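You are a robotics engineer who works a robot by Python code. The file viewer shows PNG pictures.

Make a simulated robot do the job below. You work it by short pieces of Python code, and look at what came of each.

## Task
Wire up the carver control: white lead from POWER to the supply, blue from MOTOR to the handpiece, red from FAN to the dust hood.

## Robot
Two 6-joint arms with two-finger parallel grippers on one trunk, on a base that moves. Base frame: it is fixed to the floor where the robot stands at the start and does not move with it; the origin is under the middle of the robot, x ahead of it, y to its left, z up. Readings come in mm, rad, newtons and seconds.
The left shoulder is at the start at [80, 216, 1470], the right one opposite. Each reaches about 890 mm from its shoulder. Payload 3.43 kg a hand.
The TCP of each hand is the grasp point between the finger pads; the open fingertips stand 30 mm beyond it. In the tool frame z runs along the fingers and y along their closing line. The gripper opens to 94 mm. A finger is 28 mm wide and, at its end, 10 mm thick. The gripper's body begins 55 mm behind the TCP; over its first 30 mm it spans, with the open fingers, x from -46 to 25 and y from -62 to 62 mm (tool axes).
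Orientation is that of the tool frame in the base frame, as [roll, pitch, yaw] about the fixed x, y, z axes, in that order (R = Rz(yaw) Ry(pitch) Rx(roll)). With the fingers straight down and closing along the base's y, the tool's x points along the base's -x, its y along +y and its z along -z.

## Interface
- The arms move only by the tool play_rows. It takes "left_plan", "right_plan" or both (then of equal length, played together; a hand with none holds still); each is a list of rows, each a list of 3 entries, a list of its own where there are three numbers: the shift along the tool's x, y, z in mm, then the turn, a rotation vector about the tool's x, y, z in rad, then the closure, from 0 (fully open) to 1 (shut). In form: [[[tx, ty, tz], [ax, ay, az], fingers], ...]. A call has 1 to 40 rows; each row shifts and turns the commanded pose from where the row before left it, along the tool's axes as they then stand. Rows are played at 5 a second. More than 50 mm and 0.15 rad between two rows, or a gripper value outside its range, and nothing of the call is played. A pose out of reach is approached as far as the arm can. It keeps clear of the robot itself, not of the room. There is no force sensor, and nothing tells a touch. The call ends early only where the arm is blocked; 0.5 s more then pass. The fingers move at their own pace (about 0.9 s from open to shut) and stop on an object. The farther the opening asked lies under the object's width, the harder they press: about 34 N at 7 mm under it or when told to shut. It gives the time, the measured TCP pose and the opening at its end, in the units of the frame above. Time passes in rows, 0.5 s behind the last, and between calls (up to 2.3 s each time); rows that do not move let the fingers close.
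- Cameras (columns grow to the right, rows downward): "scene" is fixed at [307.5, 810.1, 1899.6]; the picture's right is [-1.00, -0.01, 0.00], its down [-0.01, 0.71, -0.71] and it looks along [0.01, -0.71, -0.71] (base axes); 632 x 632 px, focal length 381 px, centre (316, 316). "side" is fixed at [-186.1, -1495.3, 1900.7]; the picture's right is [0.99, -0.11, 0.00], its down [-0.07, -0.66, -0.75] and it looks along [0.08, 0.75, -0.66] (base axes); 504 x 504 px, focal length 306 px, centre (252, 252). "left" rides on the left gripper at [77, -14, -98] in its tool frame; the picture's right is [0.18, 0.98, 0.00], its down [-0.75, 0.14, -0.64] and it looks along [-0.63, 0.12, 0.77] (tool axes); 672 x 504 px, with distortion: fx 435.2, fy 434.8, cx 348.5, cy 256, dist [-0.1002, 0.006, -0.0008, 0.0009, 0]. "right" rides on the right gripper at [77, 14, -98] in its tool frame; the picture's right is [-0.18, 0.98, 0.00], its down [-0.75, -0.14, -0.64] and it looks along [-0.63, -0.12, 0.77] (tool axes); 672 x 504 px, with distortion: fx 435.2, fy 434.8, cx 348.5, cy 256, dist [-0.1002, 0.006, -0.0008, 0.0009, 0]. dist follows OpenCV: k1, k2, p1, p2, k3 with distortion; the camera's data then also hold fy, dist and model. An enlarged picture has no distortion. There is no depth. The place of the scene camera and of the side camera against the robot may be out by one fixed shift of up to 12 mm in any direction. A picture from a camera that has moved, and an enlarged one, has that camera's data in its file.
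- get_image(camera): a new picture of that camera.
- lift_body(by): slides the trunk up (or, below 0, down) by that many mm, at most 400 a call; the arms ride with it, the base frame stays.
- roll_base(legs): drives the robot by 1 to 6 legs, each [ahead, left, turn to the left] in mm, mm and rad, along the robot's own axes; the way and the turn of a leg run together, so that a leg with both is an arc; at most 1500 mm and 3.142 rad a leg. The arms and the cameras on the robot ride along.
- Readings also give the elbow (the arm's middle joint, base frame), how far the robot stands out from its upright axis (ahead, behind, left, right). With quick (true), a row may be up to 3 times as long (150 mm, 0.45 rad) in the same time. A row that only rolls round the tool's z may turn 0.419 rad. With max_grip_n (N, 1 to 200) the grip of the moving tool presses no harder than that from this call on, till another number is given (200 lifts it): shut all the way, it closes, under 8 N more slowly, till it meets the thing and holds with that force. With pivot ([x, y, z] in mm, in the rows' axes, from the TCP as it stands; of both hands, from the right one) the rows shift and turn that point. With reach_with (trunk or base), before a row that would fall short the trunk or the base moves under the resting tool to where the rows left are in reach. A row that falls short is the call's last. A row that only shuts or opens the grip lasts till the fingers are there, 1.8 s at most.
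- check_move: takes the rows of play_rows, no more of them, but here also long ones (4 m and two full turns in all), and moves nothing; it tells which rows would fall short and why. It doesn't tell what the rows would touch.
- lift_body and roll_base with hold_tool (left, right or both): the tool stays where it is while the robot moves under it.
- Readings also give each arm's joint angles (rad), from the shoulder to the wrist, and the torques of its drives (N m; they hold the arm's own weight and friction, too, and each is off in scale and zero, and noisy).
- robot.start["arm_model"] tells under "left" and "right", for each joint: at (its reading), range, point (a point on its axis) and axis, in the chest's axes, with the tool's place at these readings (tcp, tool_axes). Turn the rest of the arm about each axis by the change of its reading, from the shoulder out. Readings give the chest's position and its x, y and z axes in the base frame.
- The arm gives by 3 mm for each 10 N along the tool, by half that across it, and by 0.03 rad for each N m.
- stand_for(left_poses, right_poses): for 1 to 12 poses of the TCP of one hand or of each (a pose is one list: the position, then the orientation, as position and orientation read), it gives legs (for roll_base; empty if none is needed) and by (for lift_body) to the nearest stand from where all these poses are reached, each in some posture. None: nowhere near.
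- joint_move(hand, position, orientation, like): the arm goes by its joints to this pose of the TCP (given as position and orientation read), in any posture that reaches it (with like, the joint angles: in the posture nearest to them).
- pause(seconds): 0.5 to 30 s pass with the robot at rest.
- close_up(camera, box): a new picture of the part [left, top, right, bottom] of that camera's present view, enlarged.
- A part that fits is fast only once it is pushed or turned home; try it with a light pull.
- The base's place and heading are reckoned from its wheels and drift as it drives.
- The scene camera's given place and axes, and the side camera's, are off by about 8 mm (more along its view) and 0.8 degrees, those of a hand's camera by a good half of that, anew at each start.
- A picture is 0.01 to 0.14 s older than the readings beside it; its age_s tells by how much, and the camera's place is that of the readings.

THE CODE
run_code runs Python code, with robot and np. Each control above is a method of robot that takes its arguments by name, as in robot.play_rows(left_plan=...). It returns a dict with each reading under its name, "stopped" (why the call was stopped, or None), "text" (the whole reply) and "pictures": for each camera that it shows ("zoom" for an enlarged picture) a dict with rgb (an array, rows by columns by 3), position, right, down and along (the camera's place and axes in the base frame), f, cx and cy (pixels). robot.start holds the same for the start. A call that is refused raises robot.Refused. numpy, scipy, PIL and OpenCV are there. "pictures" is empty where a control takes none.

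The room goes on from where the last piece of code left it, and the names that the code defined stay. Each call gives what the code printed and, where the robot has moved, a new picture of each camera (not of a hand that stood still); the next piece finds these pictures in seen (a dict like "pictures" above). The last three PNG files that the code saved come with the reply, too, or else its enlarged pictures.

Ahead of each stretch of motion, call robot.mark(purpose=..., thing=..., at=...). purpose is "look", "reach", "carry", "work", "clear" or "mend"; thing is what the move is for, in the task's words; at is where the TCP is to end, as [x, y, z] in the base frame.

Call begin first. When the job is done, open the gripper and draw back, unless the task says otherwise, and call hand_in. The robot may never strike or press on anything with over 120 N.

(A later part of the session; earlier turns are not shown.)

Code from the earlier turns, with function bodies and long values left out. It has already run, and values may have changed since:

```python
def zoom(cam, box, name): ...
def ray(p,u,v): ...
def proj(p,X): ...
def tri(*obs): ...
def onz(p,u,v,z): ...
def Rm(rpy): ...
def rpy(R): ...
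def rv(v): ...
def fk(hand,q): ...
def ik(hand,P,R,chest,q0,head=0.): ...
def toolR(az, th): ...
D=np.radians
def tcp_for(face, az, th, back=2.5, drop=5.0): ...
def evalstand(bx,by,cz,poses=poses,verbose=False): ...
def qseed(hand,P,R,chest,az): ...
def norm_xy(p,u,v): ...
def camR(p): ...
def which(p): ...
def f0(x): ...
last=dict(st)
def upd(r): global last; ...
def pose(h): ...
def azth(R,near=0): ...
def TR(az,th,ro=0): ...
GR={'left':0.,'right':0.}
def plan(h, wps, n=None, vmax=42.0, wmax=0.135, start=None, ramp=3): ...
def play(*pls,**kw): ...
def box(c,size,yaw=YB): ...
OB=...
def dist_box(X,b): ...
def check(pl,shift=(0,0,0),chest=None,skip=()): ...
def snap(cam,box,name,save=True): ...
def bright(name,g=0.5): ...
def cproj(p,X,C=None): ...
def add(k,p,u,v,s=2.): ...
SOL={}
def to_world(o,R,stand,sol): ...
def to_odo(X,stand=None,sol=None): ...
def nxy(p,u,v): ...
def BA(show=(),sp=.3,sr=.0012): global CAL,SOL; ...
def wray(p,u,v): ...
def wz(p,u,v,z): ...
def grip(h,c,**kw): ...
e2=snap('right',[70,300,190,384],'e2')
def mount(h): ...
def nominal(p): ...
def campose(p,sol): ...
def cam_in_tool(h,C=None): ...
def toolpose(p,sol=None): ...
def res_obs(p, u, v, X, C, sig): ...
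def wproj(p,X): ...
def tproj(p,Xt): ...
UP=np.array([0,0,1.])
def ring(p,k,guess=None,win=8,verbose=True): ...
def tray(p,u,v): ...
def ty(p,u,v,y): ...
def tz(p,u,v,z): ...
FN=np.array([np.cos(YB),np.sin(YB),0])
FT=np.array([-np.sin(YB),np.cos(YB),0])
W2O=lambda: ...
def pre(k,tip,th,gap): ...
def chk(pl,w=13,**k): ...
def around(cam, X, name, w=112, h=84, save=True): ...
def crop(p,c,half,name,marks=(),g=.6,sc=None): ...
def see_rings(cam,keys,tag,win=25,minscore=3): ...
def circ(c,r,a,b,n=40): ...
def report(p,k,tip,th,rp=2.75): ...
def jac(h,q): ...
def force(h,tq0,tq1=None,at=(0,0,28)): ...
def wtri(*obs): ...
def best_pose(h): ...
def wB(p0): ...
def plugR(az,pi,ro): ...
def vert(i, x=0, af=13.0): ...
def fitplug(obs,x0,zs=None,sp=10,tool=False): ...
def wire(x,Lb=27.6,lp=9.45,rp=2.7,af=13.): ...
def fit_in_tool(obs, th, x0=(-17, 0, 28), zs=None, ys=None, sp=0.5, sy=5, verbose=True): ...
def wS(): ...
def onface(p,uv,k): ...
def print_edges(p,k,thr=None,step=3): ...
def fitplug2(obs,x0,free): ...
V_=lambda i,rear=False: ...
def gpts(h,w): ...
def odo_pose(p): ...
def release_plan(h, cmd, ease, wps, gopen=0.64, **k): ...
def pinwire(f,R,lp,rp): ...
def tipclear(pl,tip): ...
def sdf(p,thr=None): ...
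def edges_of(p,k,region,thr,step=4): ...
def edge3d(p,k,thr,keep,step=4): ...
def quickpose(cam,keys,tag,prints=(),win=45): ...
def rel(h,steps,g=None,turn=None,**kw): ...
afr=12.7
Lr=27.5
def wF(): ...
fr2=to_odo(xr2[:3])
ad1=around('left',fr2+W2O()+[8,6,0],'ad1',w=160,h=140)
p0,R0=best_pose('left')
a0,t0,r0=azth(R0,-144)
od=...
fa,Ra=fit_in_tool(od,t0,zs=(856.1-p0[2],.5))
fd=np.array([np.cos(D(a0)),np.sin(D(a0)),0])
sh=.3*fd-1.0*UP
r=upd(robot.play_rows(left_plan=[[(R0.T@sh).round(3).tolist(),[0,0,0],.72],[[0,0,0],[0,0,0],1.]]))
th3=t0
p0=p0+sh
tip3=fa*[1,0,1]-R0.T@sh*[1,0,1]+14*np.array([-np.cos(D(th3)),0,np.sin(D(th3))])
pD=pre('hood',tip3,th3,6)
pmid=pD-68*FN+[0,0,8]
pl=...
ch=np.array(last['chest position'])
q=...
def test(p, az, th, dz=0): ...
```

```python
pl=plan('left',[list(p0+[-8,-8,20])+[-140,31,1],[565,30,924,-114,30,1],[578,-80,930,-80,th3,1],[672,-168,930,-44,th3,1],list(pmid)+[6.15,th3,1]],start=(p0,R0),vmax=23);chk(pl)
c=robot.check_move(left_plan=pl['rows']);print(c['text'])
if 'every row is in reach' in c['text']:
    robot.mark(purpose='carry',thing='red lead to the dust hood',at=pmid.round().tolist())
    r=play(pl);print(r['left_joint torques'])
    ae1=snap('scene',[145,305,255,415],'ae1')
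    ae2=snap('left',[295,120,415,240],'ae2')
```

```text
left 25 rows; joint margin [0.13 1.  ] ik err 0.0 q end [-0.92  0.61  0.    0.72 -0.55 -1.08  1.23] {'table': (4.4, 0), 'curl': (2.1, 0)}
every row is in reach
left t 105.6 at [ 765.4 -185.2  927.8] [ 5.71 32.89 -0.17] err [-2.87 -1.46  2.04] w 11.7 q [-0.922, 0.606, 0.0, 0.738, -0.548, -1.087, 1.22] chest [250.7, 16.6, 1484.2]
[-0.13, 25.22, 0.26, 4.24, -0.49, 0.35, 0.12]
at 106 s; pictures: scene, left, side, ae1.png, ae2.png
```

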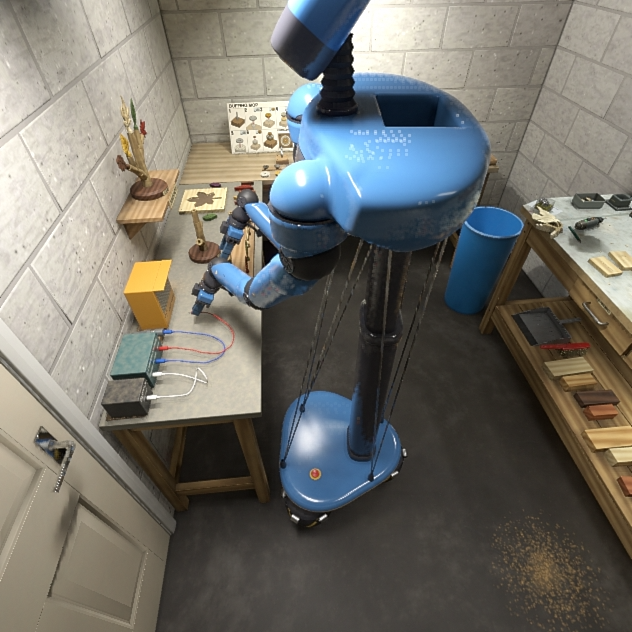

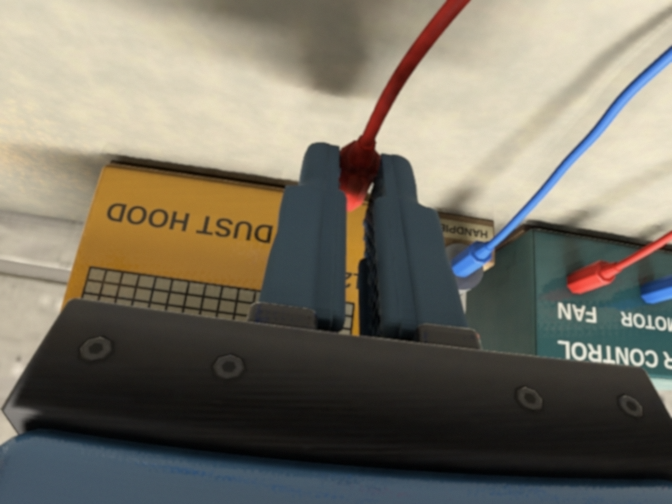

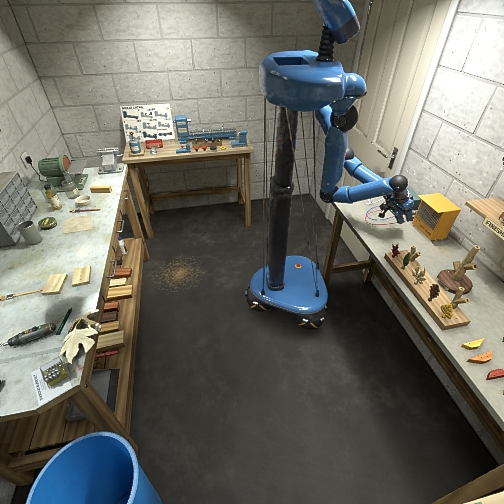

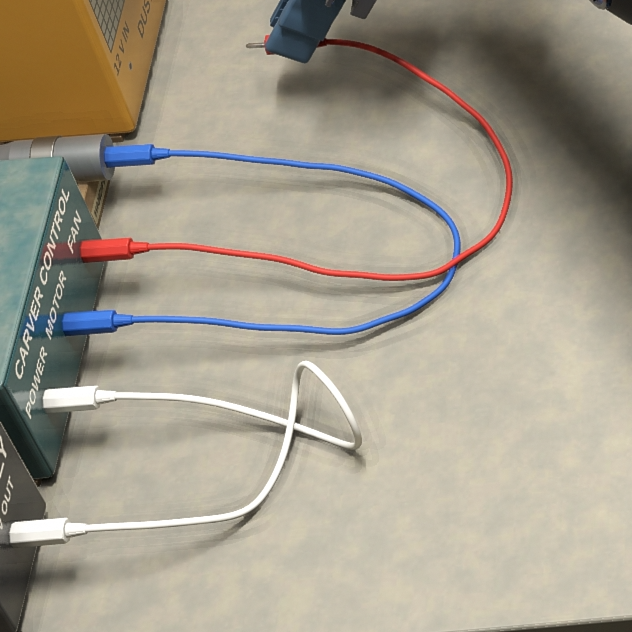

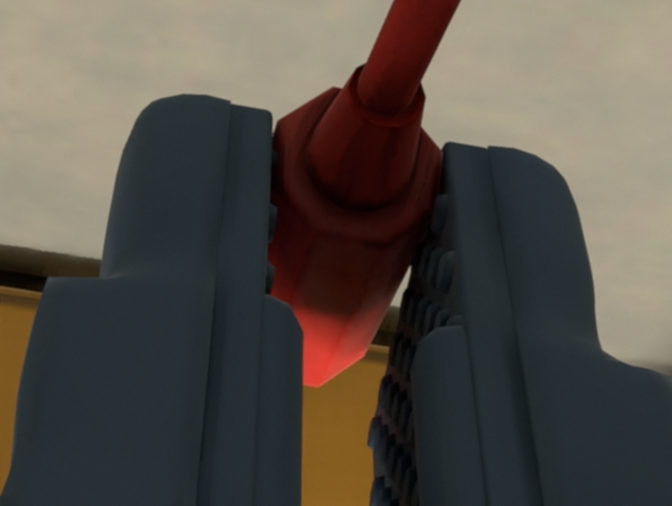

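```python
af1=snap('right',[350,120,530,200],'af1')
quickpose('right',['hood'],'q')
af2=snap('left',[95,180,285,260],'af2')
# clearance of the riding right hand after the drop
pR,RR=pose('right');G=gpts('right',47);X=pR-[0,0,100]+G[:,:3]@RR.T+W2O()
OB['redleaf']=box((602,-470,852),(26,62,118),0);OB['leaves']=box((603,-800,852),(45,318,140),0)
print({k:round(float((dist_box(X,b)-G[:,3]).min()),1) for k,b in OB.items()})
```

```text
right pose fix [ 0.23 -0.26  0.12] [-0.1 -0.2 -0.3] res [-0.1  0.1]
{'hood': 210.9, 'roof': 188.9, 'ctl': 321.6, 'sup': 474.5, 'hp': 281.0, 'shelf': 228.6, 'rack': 60.5, 'twig': 50.7, 'leaves': 79.3, 'work': 217.8, 'workbase': 201.4, 'table': 94.7, 'curl': 368.5, 'redleaf': 31.6}
at 106 s; pictures: af1.png, af2.png
```

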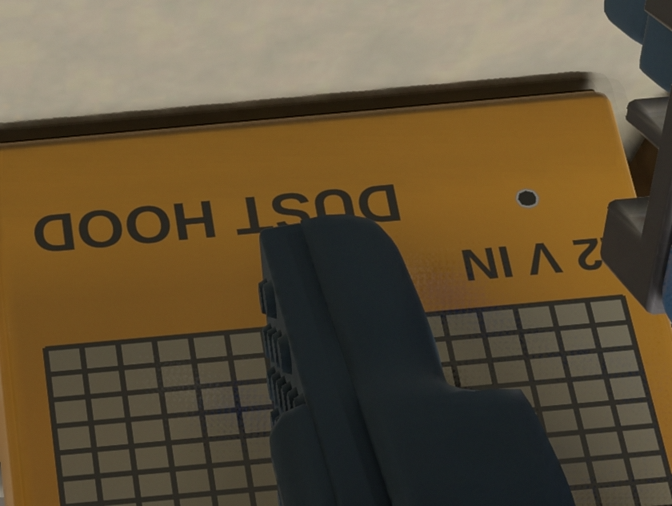

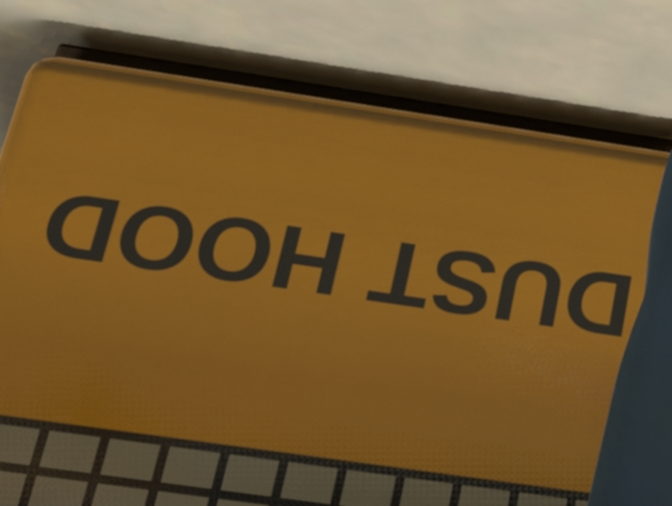

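```python
r=upd(robot.lift_body(by=-100,hold_tool='left'));print(r['left_position'],r['left_orientation'],r['left_gripper_width'],r['right_position'],r['chest position'],r['clock'])
fa3,Ra3=fit_in_tool([(ae2,318,387,vert(1,0,afr),1.5),(ae2,365,354,vert(2,0,afr),1.5),(ae2,441,152,vert(3,-Lr,afr),3),(ae2,277,124,vert(-3,-Lr,afr),3),(ae2,334,87,vert(-4,-Lr,afr),3),(ae2,361,208,(-Lr-.3,0,4.7),6)],th3,x0=(-10,0,40),zs=(-27.65,.3),ys=.15,sy=.7,sp=1)
tip3=fa3+14*Ra3[:,0];pD=pre('hood',tip3,th3,6);print(tip3,pD)
p0,R0=best_pose('left')
pl=plan('left',[list(pD-20*FN+[0,0,1])+[6.15,th3,1],list(pD)+[6.15,th3,1]],start=(p0,R0),vmax=18,ramp=2);chk(pl);tipclear(pl,tip3)
check(dict(h='left',rows=[0],poses=[(pD+20*FN,TR(6.15,th3-1),.7)]),shift=W2O())
c=robot.check_move(left_plan=pl['rows']);print(c['text'])
```

```text
[765.6, -185.5, 927.9] [-3.138, 0.574, -3.042] 11.7 [664.6, -345.9, 977.1] [250.6, 16.9, 1387.1] 107.6
face in tool [-9.98 -0.57 39.81] yaw,pitch,roll [-1.24 -0.71 -0.01] sd [0.39 0.12 0.53 0.39 0.5  1.06] up -28.09 res [ 1.4  0.2  0.1  1.   0.9 -0.4  0.5 -1.1 -0.6 -0.2 -1.3  2.2 -1.5 -1.8 -1.8 -0.7 -0. ]
[-21.65  -0.88  47.53] [ 836.37 -175.52  918.37]
left 6 rows; joint margin [0.62 0.  ] ik err 0.0 q end [-0.81  0.69  0.    0.87 -0.48 -1.23  1.01] {'hood': (23.9, 5), 'roof': (31.7, 5), 'table': (35.6, 5)}
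tip to panel plane, min 5.6
left 1 rows; joint margin [0.71 0.  ] ik err 0.0 q end [-0.78  0.76  0.    0.75 -0.46 -1.18  1.  ] {'hood': (4.1, 0), 'roof': (11.0, 0), 'hp': (37.9, 0), 'table': (35.5, 0)}
every row is in reach
at 108 s; pictures: scene, right, side
```

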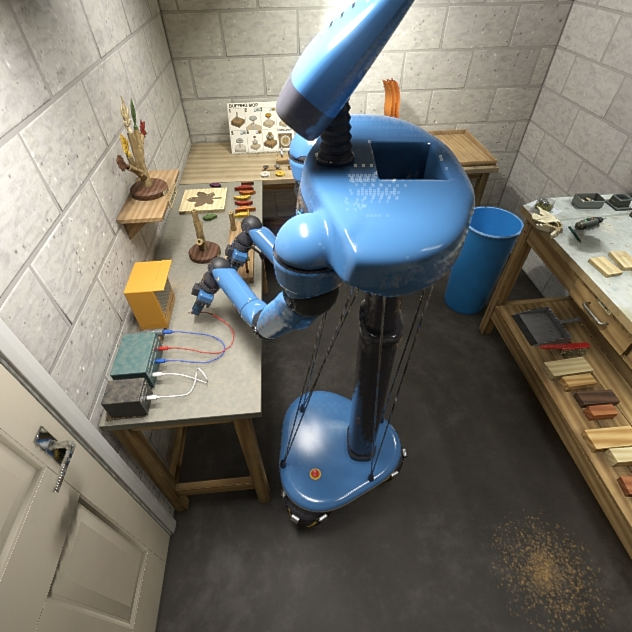

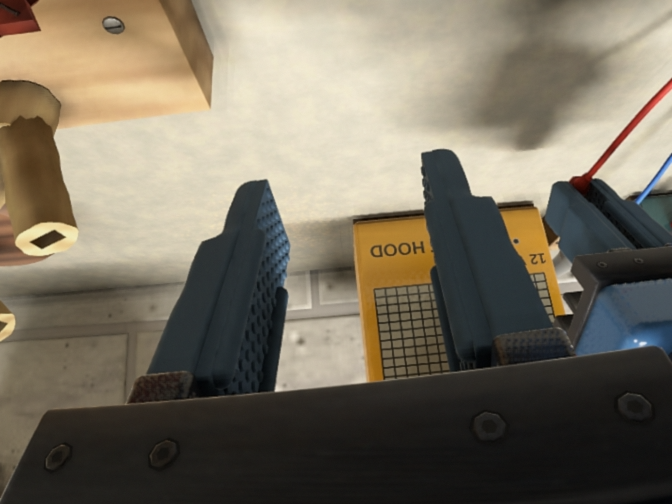

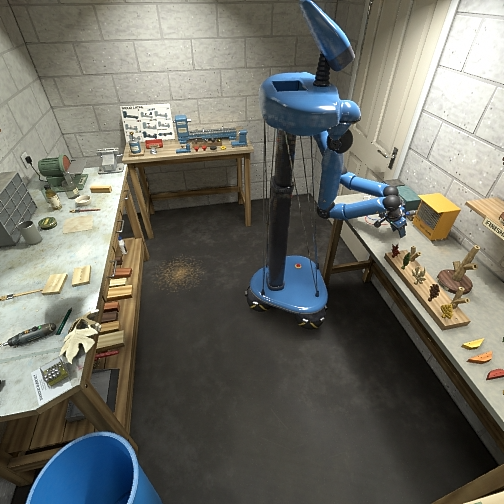

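```python
ag0=snap('left',[315,125,405,220],'ag0',save=False)
o=[(ae2,318,387,vert(1,0,afr),1.5),(ae2,365,354,vert(2,0,afr),1.5),(ae2,441,152,vert(3,-Lr,afr),3),(ae2,277,124,vert(-3,-Lr,afr),3),(ae2,334,87,vert(-4,-Lr,afr),3)]
fa3,Ra3=fit_in_tool(o,th3,x0=(-10,0,40),zs=(-27.65,.4),sy=5,sp=2)
def wire_t(f,R,Lb=27.5,lp=14,rp=1.75,af=12.7):
    return f+(wire(np.zeros(6),Lb,lp,rp,af))@R.T
crop(ag0,(336,253),250,'o1',[(tproj(ag0,wire_t(fa3,Ra3)),(0,255,0))],g=.6,sc=2)
tp,tR=toolpose(ag0)
ag1=around('scene',tp+tR@fa3,'ag1',w=30)
crop(ag1,(316,316),150,'o2',[(wproj(ag1,tp+wire_t(fa3,Ra3)@tR.T),(0,255,0))],g=.8)
```

```text
face in tool [-9.35 -0.78 38.99] yaw,pitch,roll [-1.31 -1.63 -0.01] sd [0.54 0.16 0.76 0.53 0.64 1.29] up -27.74 res [ 0.5 -0.2 -0.5  0.4  0.8  0.3 -0.  -0.6 -0.9  0.1 -0.2 -0.3 -0.8 -0. ]
o1 origin 86 3 scale 2
o2 origin 166 166 scale 2
at 108 s; pictures: o1.png, ag1.png, o2.png
```

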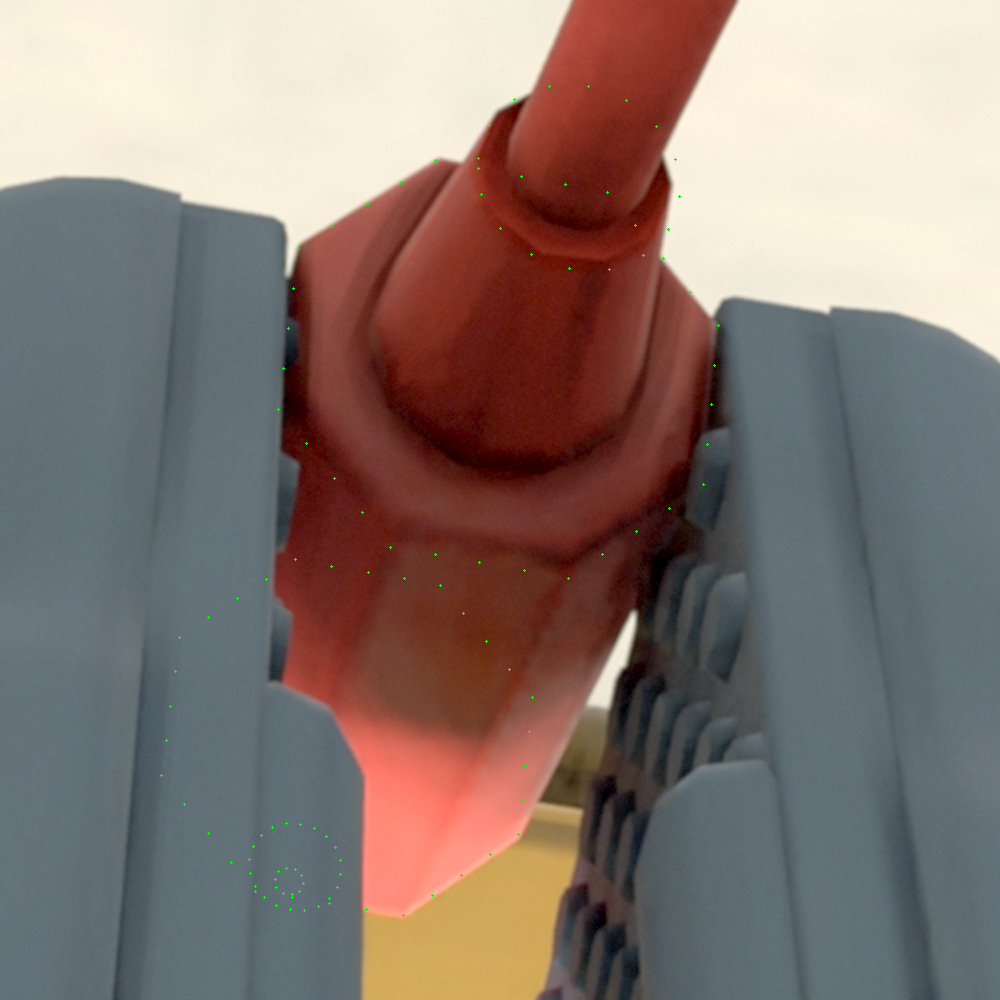

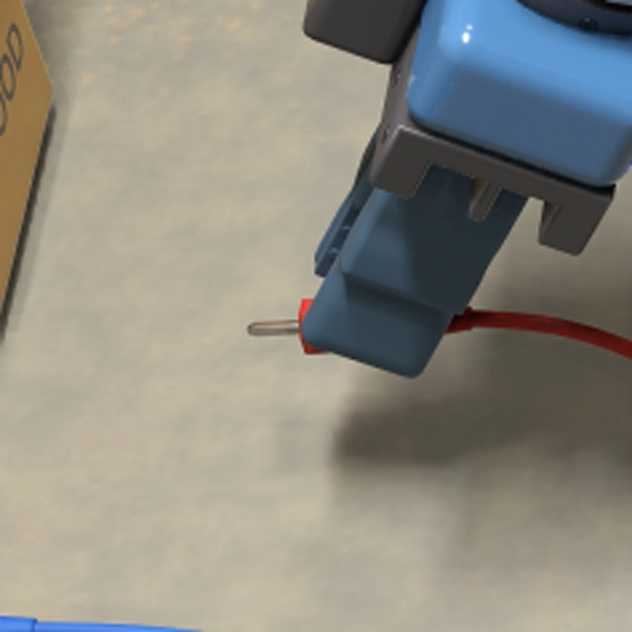

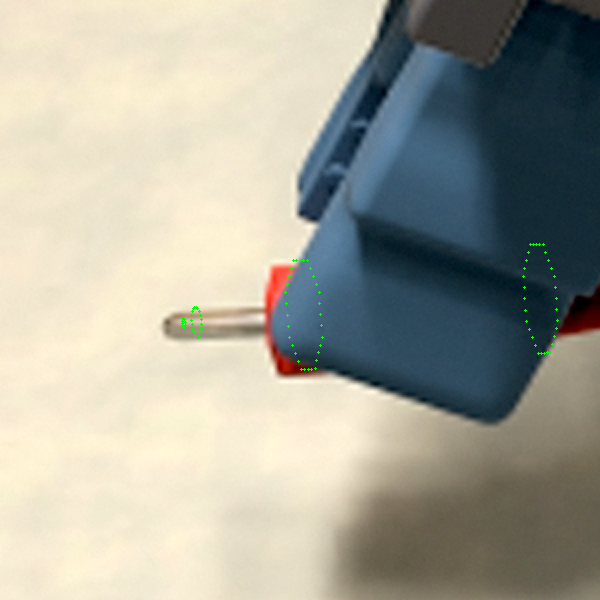

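```python
fa3=np.array([-10.6,-.65,40.1]);Ra3=toolR(0,D(th3)).T@plugR(-1.3,-.7,0);tip3=fa3+14*Ra3[:,0]
azD,thD=7.3,th3+.8;RD=TR(azD,thD);pD=to_odo(SOL['X']['hood'])-7*FN-RD@tip3;print(pD)
pl=plan('left',[list(pD-20*FN+[0,0,1])+[azD,thD,1],list(pD)+[azD,thD,1]],start=(p0,R0),vmax=18,ramp=2);chk(pl)
robot.mark(purpose='carry',thing='red lead to the dust hood',at=pD.round().tolist())
r=play(pl)
tqD=np.array(last['left_joint torques'])
ah0=snap('left',[315,125,405,220],'ah0',save=False)
ah1=around('left',SOL['X']['hood']+[0,0,12],'ah1',w=150,h=150)
ah2=around('scene',SOL['X']['hood']-10*FN,'ah2',w=45)
ah3=around('right',SOL['X']['hood']-10*FN,'ah3')
```

```text
[ 834.39 -176.55  917.64]
left 6 rows; joint margin [0.62 0.  ] ik err 0.0 q end [-0.82  0.69  0.    0.86 -0.5  -1.23  1.05] {'hood': (25.4, 5), 'roof': (34.7, 5), 'table': (34.9, 5)}
left t 109.2 at [ 835.4 -175.8  918.5] [ 7.42 33.17  0.08] err [1.01 0.75 0.86] w 11.7 q [-0.822, 0.696, 0.0, 0.853, -0.494, -1.23, 1.044] chest [250.6, 16.8, 1387.0]
at 109 s; pictures: scene, left, side, ah1.png, ah2.png, ah3.png
```

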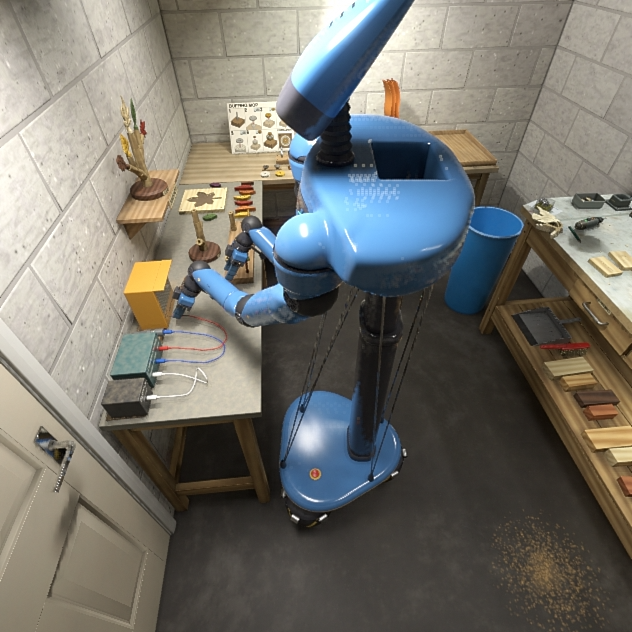

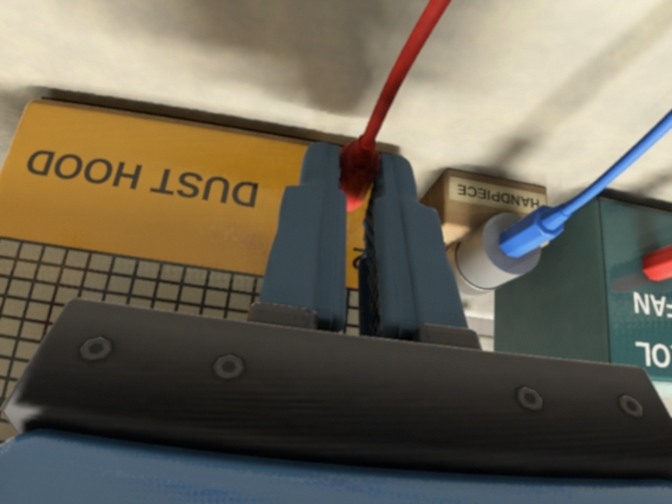

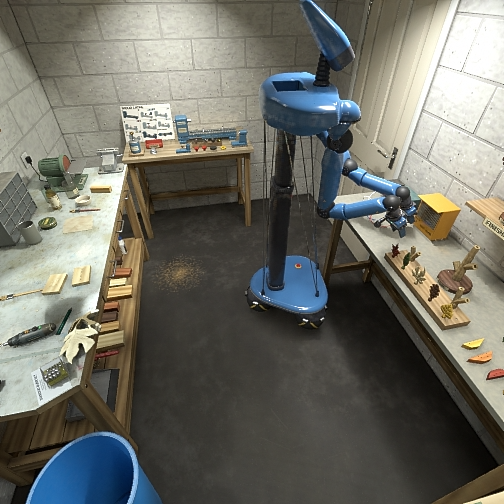

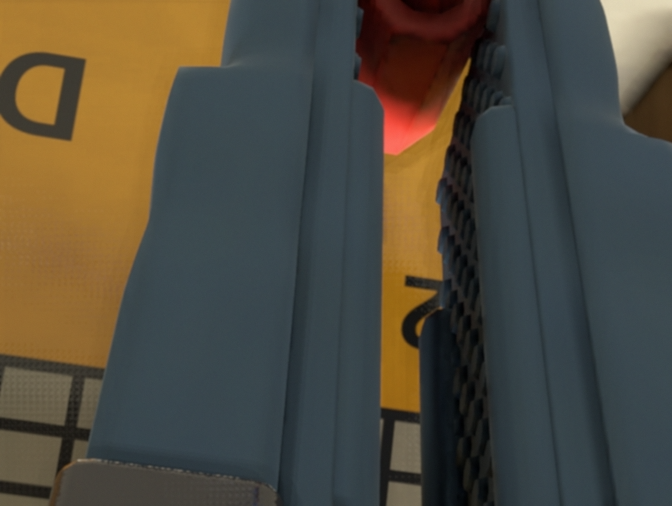

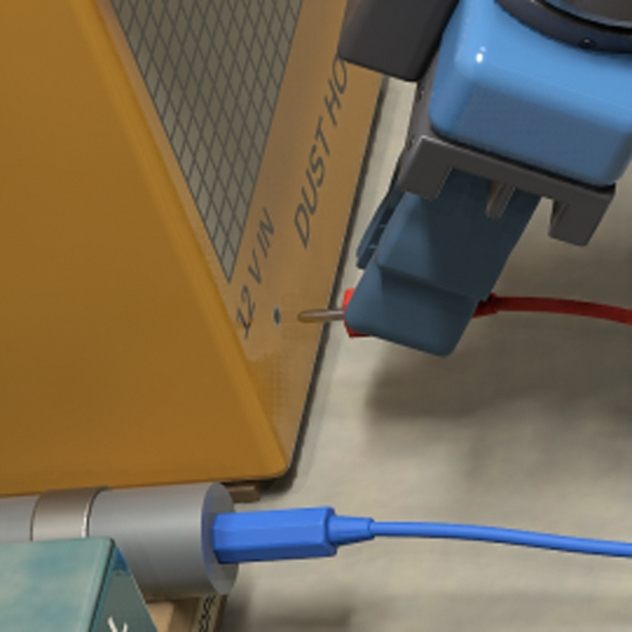

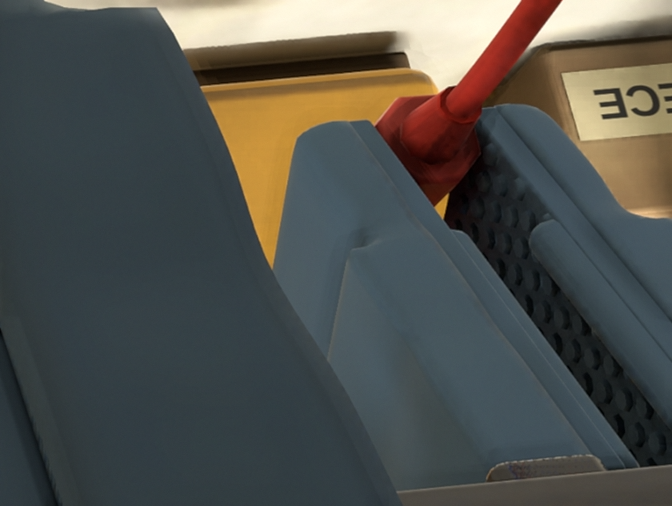

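```python
def inv(p):
    q=dict(p);q['rgb']=255-p['rgb'];return q
ah4=snap('left',[20,135,270,220],'ah4',save=False)
def midthr(p,box):
    g=255-p['rgb'][box[1]:box[3],box[0]:box[2],0].astype(float);return (np.percentile(g,50)+np.percentile(g,97))/2
EH=edge3d(inv(af1),'hood',midthr(af1,(30,195,220,255)),lambda a,z:(z>-12)&(z<8)&(a<-78)&(a>-135),step=2)
E2=edge3d(inv(e2),'hood',midthr(e2,(100,305,200,375)),lambda a,z:(z>7)&(z<20)&(a>-5)&(a<20),step=2)
uv=wproj(ah1,E2);E2v=E2[(uv[:,0]>396)&(uv[:,0]<420)];print(len(EH),len(E2),len(E2v))
h4_,w4_=ah4['rgb'].shape[:2]
quickpose('left',[],'q',[(inv(ah4),EH,midthr(ah4,(20,h4_//3,w4_-30,2*h4_//3))),(inv(ah1),E2v,midthr(ah1,(398,270,430,345)))])
print('plug picture change',np.abs(ah0['rgb'].astype(int)-ag0['rgb']).mean(),tz(ae2,318,387,34.5),tz(ah1,398,155,34.5))
tp,tR=toolpose(ah1);T=tp+tR@tip3;ax=tR@Ra3[:,0];d=SOL['X']['hood']-T
print('socket minus tip',d@FN,d@FT,d[2],'yaw',np.degrees(ax@FT),'pitch',np.degrees(ax[2]))
Wp=tp+wire_t(fa3,Ra3)@tR.T;Wp=np.r_[Wp,circ(T-8*ax,1.75,FT,UP,20)]
c,s_=ring(ah2,'hood',(277,317),3)
RG=circ(SOL['X']['hood'],2.6,FT,UP)
crop(ah1,(410,310),60,'o1',[(wproj(ah1,E2),(255,0,0))],g=1)
crop(ah2,(315,315),55,'o2',[(wproj(ah2,RG),(255,0,0)),(wproj(ah2,Wp),(0,255,0))],g=1)
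crop(ah4,(336,h4_//2),336,'o3',[(wproj(ah4,EH),(255,0,0))],g=1,sc=2)
```

```text
389 177 27
print rms px 0.99
left pose fix [-0.49 -0.27  1.05] [-0.8 -0.2  0.1] res []
plug picture change 16.355779259991216 [-13.5    1.87  34.5 ] [-13.51   2.11  34.5 ]
socket minus tip 6.677142019686166 -0.9910500319720494 -0.939981019802758 yaw -0.015937854185799436 pitch -0.25425334528376453
hood [277.23 316.34   2.57] score 1.9 pred [277.2  314.74]
o1 origin 350 250 scale 6
o2 origin 260 260 scale 6
o3 origin 0 0 scale 2
at 109 s; pictures: o1.png, o2.png, o3.png
```

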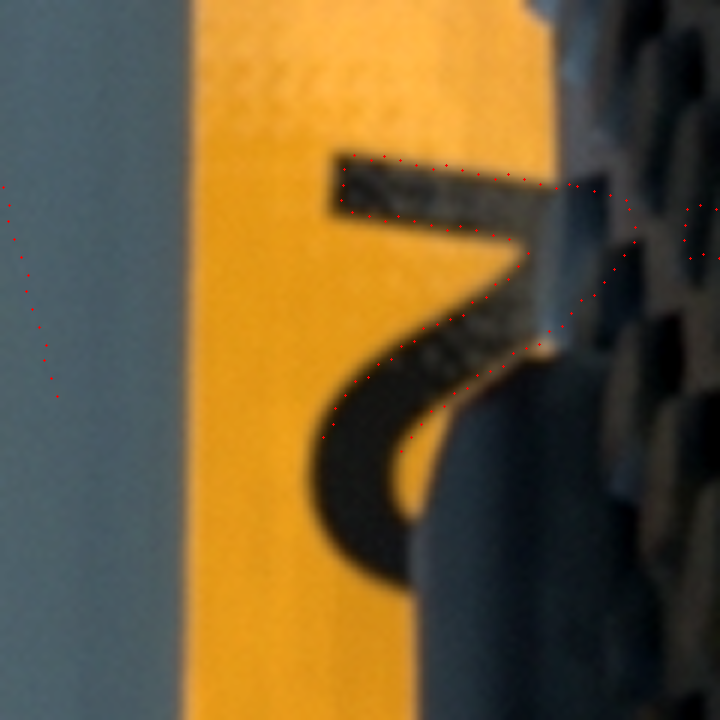

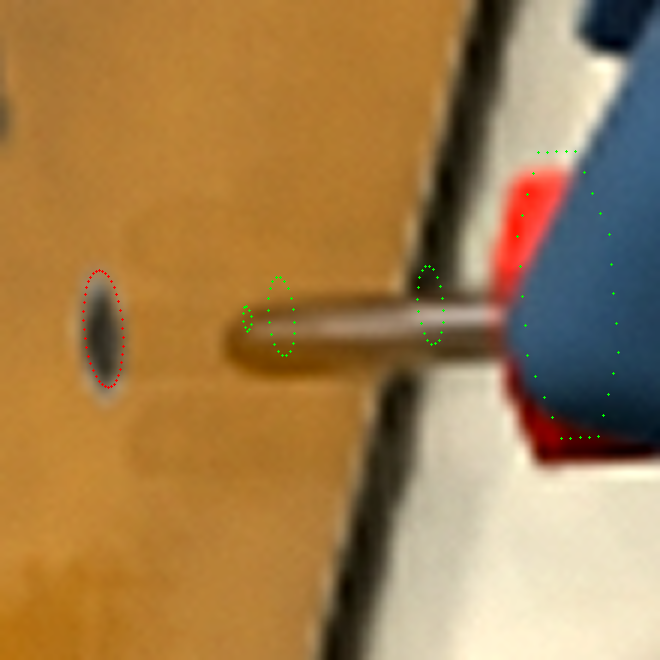

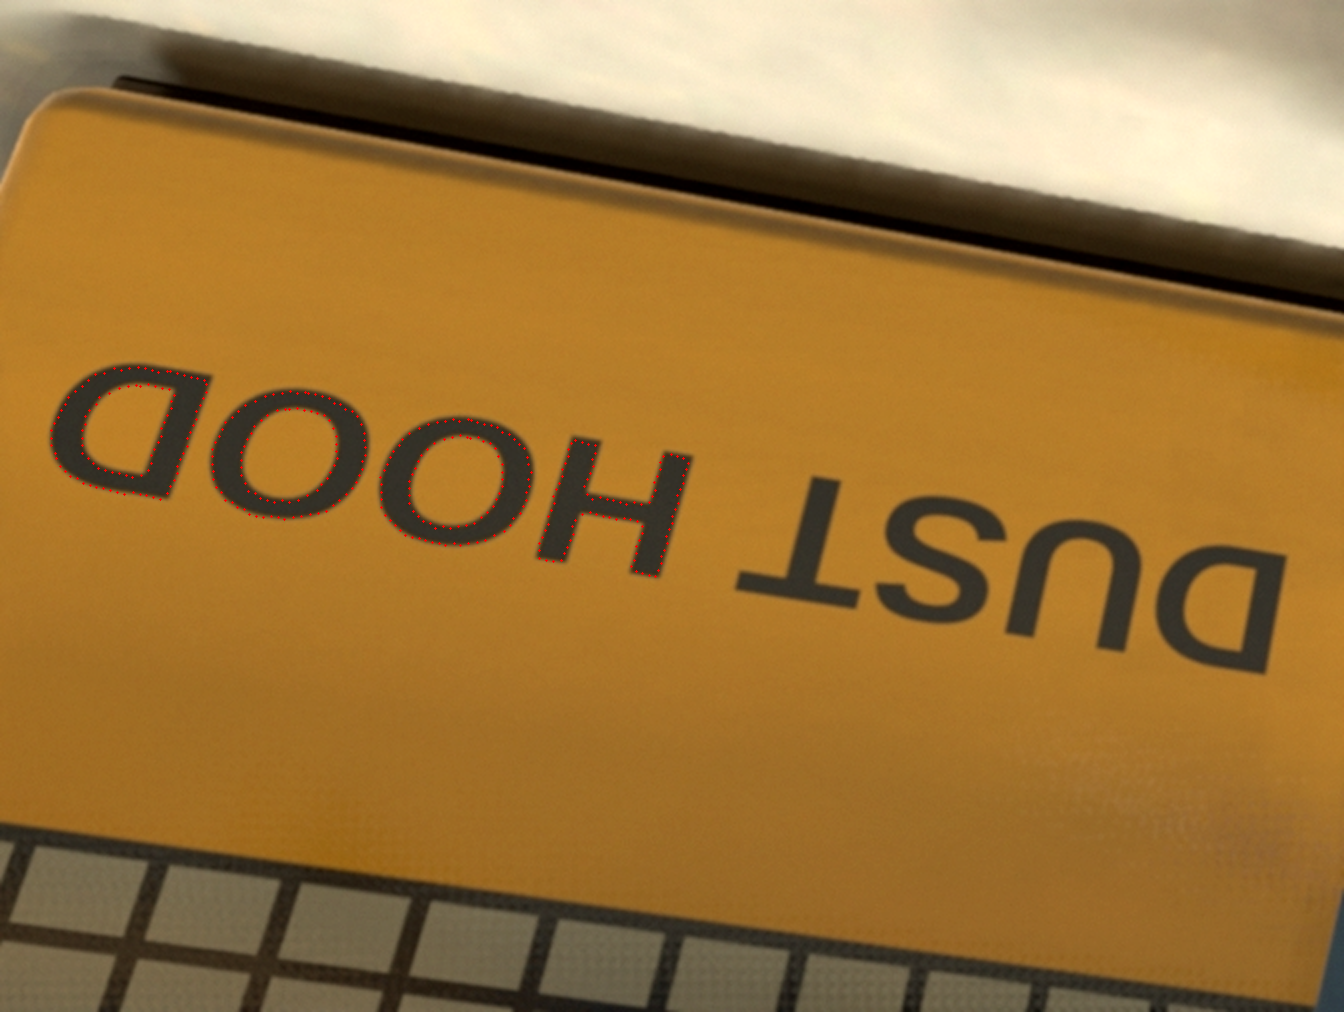

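```python
robot.mark(purpose='work',thing='red plug into the dust hood',at=(pD+21*FN).round().tolist())
r=rel('left',[[1.5,-1.4,-.6],[2,0,0],[2,0,0],[2,0,0],[2.5,0,0],[3,0,0]])
F=force('left',tqD,at=(-5,0,35))
if r['moved'][0]>9.8 and F@FN<8:
    r=rel('left',[[3,0,0],[3.5,0,0],[3.5,0,0],[3,0,0],[2.5,0,0],[1.7,0,0]])
    F=force('left',tqD,at=(-5,0,35))
def hoodstate(tag):
    p4=snap('left',[2,115,262,205],tag+'a',save=False);p1=around('left',SOL['X']['hood']+[0,0,12],tag+'b',w=150,h=150)
    h,w=p4['rgb'].shape[:2]
    quickpose('left',[],'q',[(inv(p4),EH,midthr(p4,(20,h//3,w-30,2*h//3)))])
    tp,tR=toolpose(p1);d=SOL['X']['hood']-(tp+tR@tip3)-[.8,.4,-.35];print('socket minus tip',np.round([d@FN,d@FT,d[2]],2))
    return around('scene',SOL['X']['hood']-10*FN,tag+'c',w=45)
ai=hoodstate('ai')
ai3=around('scene',SOL['X']['hood']+[-40,20,150],'ai3',w=70)
```

```text
left asked [13.  -1.4 -0.6] moved [12.2  -1.62 -0.7 ] ang [ 7.65 33.12  0.17] w 11.7 tq [1.72, 29.36, 0.08, 5.22, -0.7, 1.16, 0.05]
force by the hand: along 3.6 left -1.4 up -0.6 resid [ 0.24  1.55 -0.16 -0.62  0.06 -0.02  0.03]
left asked [17.2  0.   0. ] moved [ 7.79 -0.54  1.2 ] ang [ 7.51 32.43  0.32] w 11.7 tq [6.58, 35.73, 0.36, 7.0, -2.21, 3.4, 0.05]
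force by the hand: along 18.1 left -5.7 up -2.8 resid [ 0.52  3.24  0.12 -1.39  0.12 -0.03  0.05]
print rms px 0.86
left pose fix [-0.02 -0.13  0.22] [-0.1 -0.  -0. ] res []
socket minus tip [-14.84   0.86   0.15]
at 112 s; pictures: scene, left, side, aib.png, aic.png, ai3.png
```

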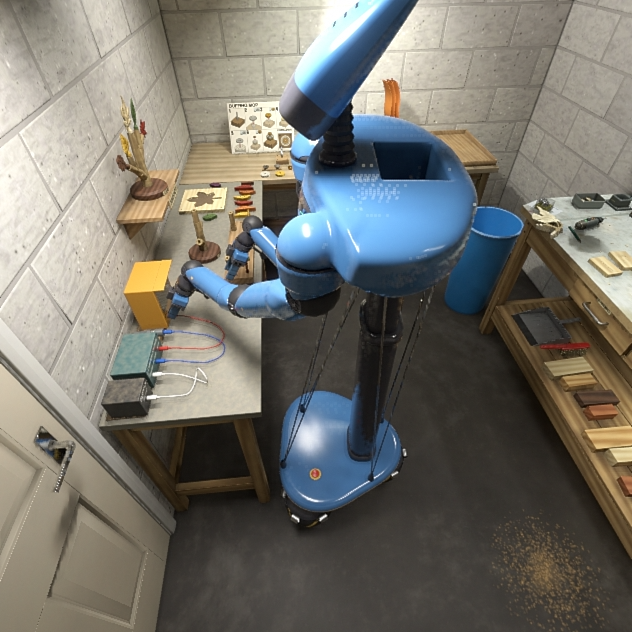

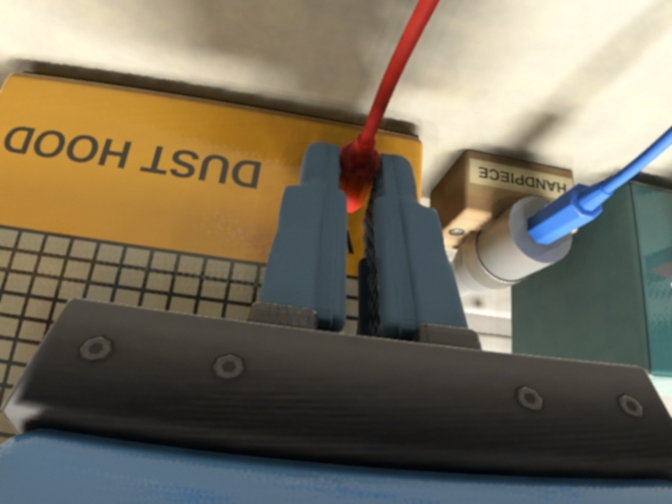

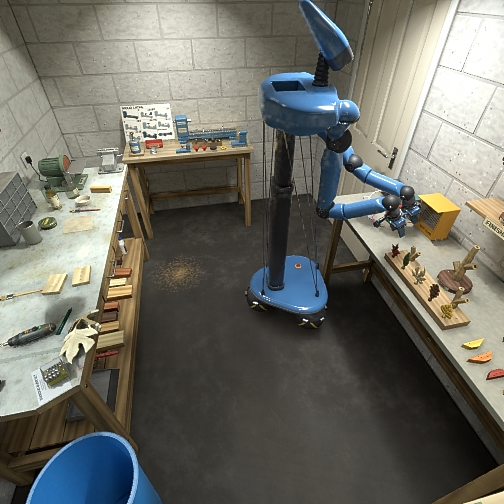

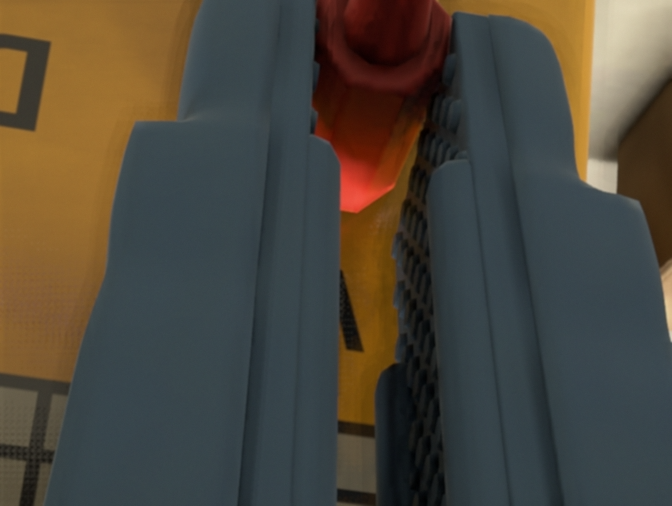

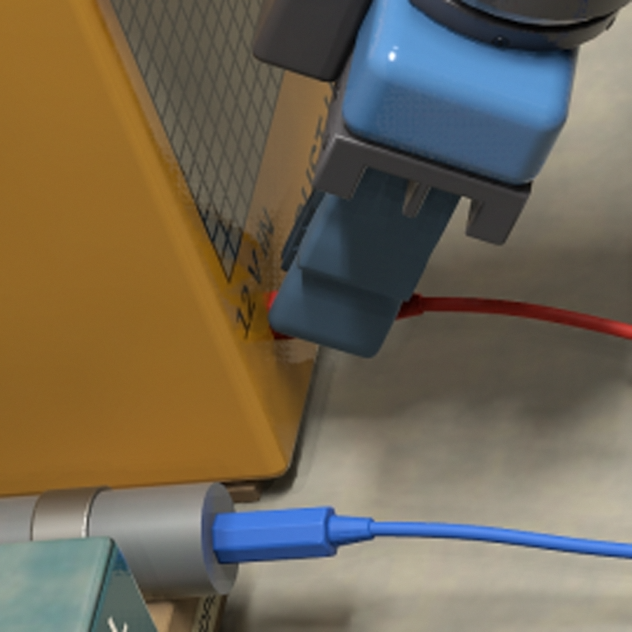

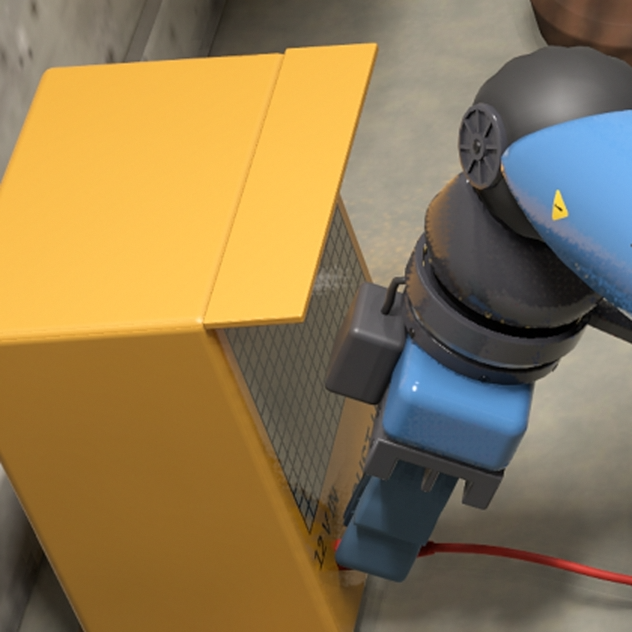

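```python
robot.mark(purpose='work',thing='light pull on the red plug in the dust hood',at=(pD+20.5*FN).round().tolist())
r=rel('left',[[-2.5,0,0],[-3.5,0,0],[-3.4,0,0],[-2.5,0,0],[-1.5,0,0]])
force('left',tqD,at=(-5,0,35))
aj=hoodstate('aj')
pc,Rc=odo_pose(ah1);pc=pc+16.8*FN-1.4*FT-.6*UP
endL=[640,40,1010]
pl=release_plan('left',(pc,Rc),2.5,[list(pc-16*FN+[0,0,18])+[7,th3,.7],[770,-150,962,6,33,.55],[690,-40,990,3,30,.2],[650,70,1000,0,28,0]],gopen=.7,vmax=34);chk(pl)
print(robot.check_move(left_plan=pl['rows'])['text'])
```

```text
left asked [-13.4   0.    0. ] moved [-0.3   0.94 -1.5 ] ang [ 7.41 33.58 -0.03] w 11.7 tq [-2.61, 26.24, 0.4, 4.54, 0.18, -0.14, 0.2]
force by the hand: along -7.0 left 0.9 up 2.8 resid [-0.34  0.26  0.16 -0.54 -0.08  0.02  0.17]
print rms px 0.89
left pose fix [ 0.11 -0.22  0.33] [-0.1 -0.1  0. ] res []
socket minus tip [-14.57   0.67  -0.07]
left 17 rows; joint margin [ 0.21 11.  ] ik err 0.0 q end [-0.63 -0.11  0.    2.32 -0.29 -1.79  0.51] {'hood': (9.1, 0), 'roof': (17.0, 0), 'hp': (41.1, 0), 'table': (39.6, 0), 'curl': (46.8, 9)}
every row is in reach
at 114 s; pictures: scene, right, side, ajb.png, ajc.png
```

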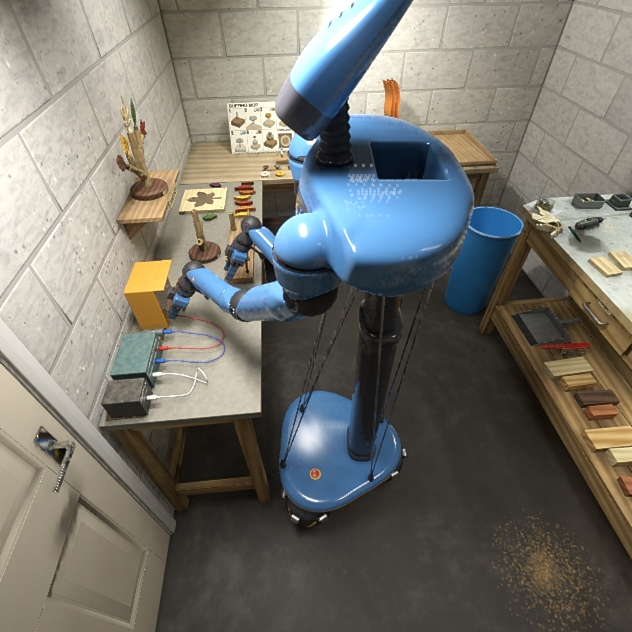

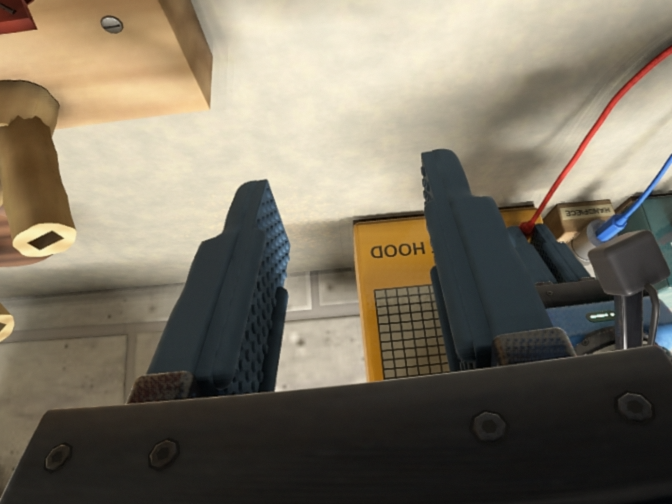

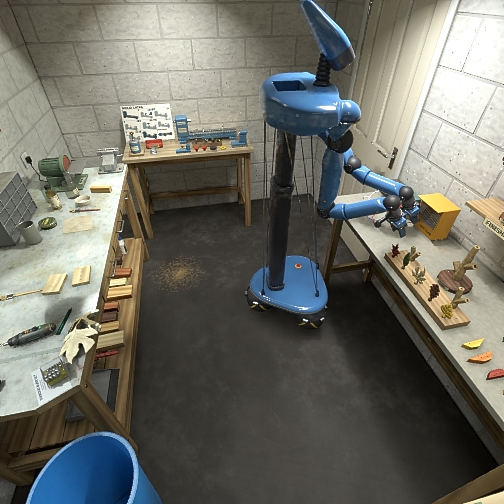

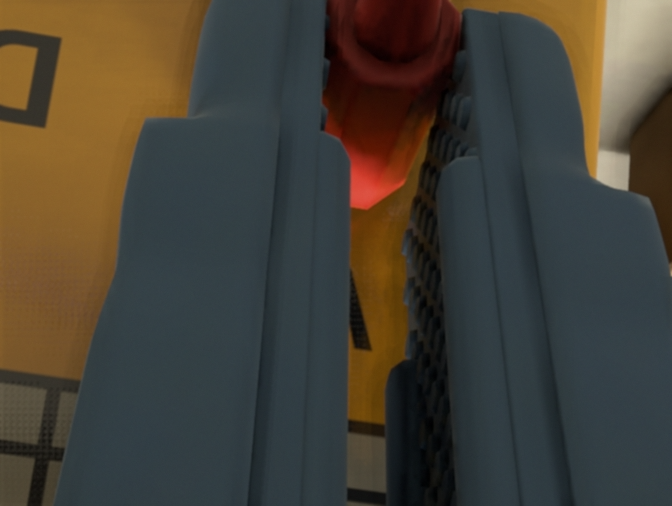

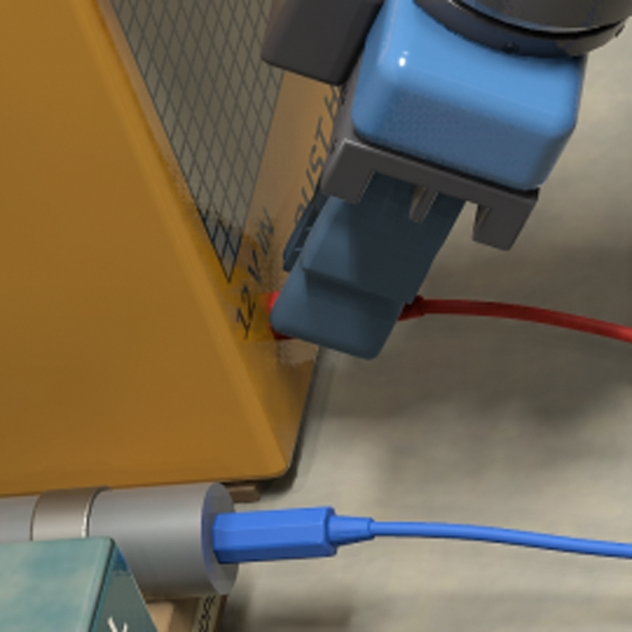

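```python
endL=[650,30,1030]
pl=release_plan('left',(pc,Rc),2.5,[list(pc-16*FN+[0,0,18])+[7,th3,.7],[770,-150,966,6,33,.55],endL+[0,33,0]],gopen=.7,vmax=34);chk(pl)
c=robot.check_move(left_plan=pl['rows']);print(c['text'])
if 'every row is in reach' in c['text']:
    robot.mark(purpose='clear',thing='red plug in the dust hood',at=endL)
    r=play(pl)
    fin1=snap('scene',[100,270,250,420],'fin1')
    fin2=snap('scene',[145,305,200,360],'fin2')
    fin3=snap('scene',[130,352,185,407],'fin3')
```

```text
left 16 rows; joint margin [ 0.18 12.  ] ik err 0.0 q end [-0.78 -0.04  0.    2.32 -0.41 -1.83  0.58] {'hood': (9.2, 0), 'roof': (17.1, 0), 'hp': (41.1, 0), 'table': (39.6, 0)}
every row is in reach
left t 117.4 at [ 649.4   27.9 1026.8] [ 0.18 33.29 -0.12] err [-0.6 -2.1 -3.2] w 92.6 q [-0.782, -0.042, 0.0, 2.306, -0.41, -1.808, 0.595] chest [251.8, 17.2, 1387.7]
at 117 s; pictures: scene, left, side, fin1.png, fin2.png, fin3.png
```

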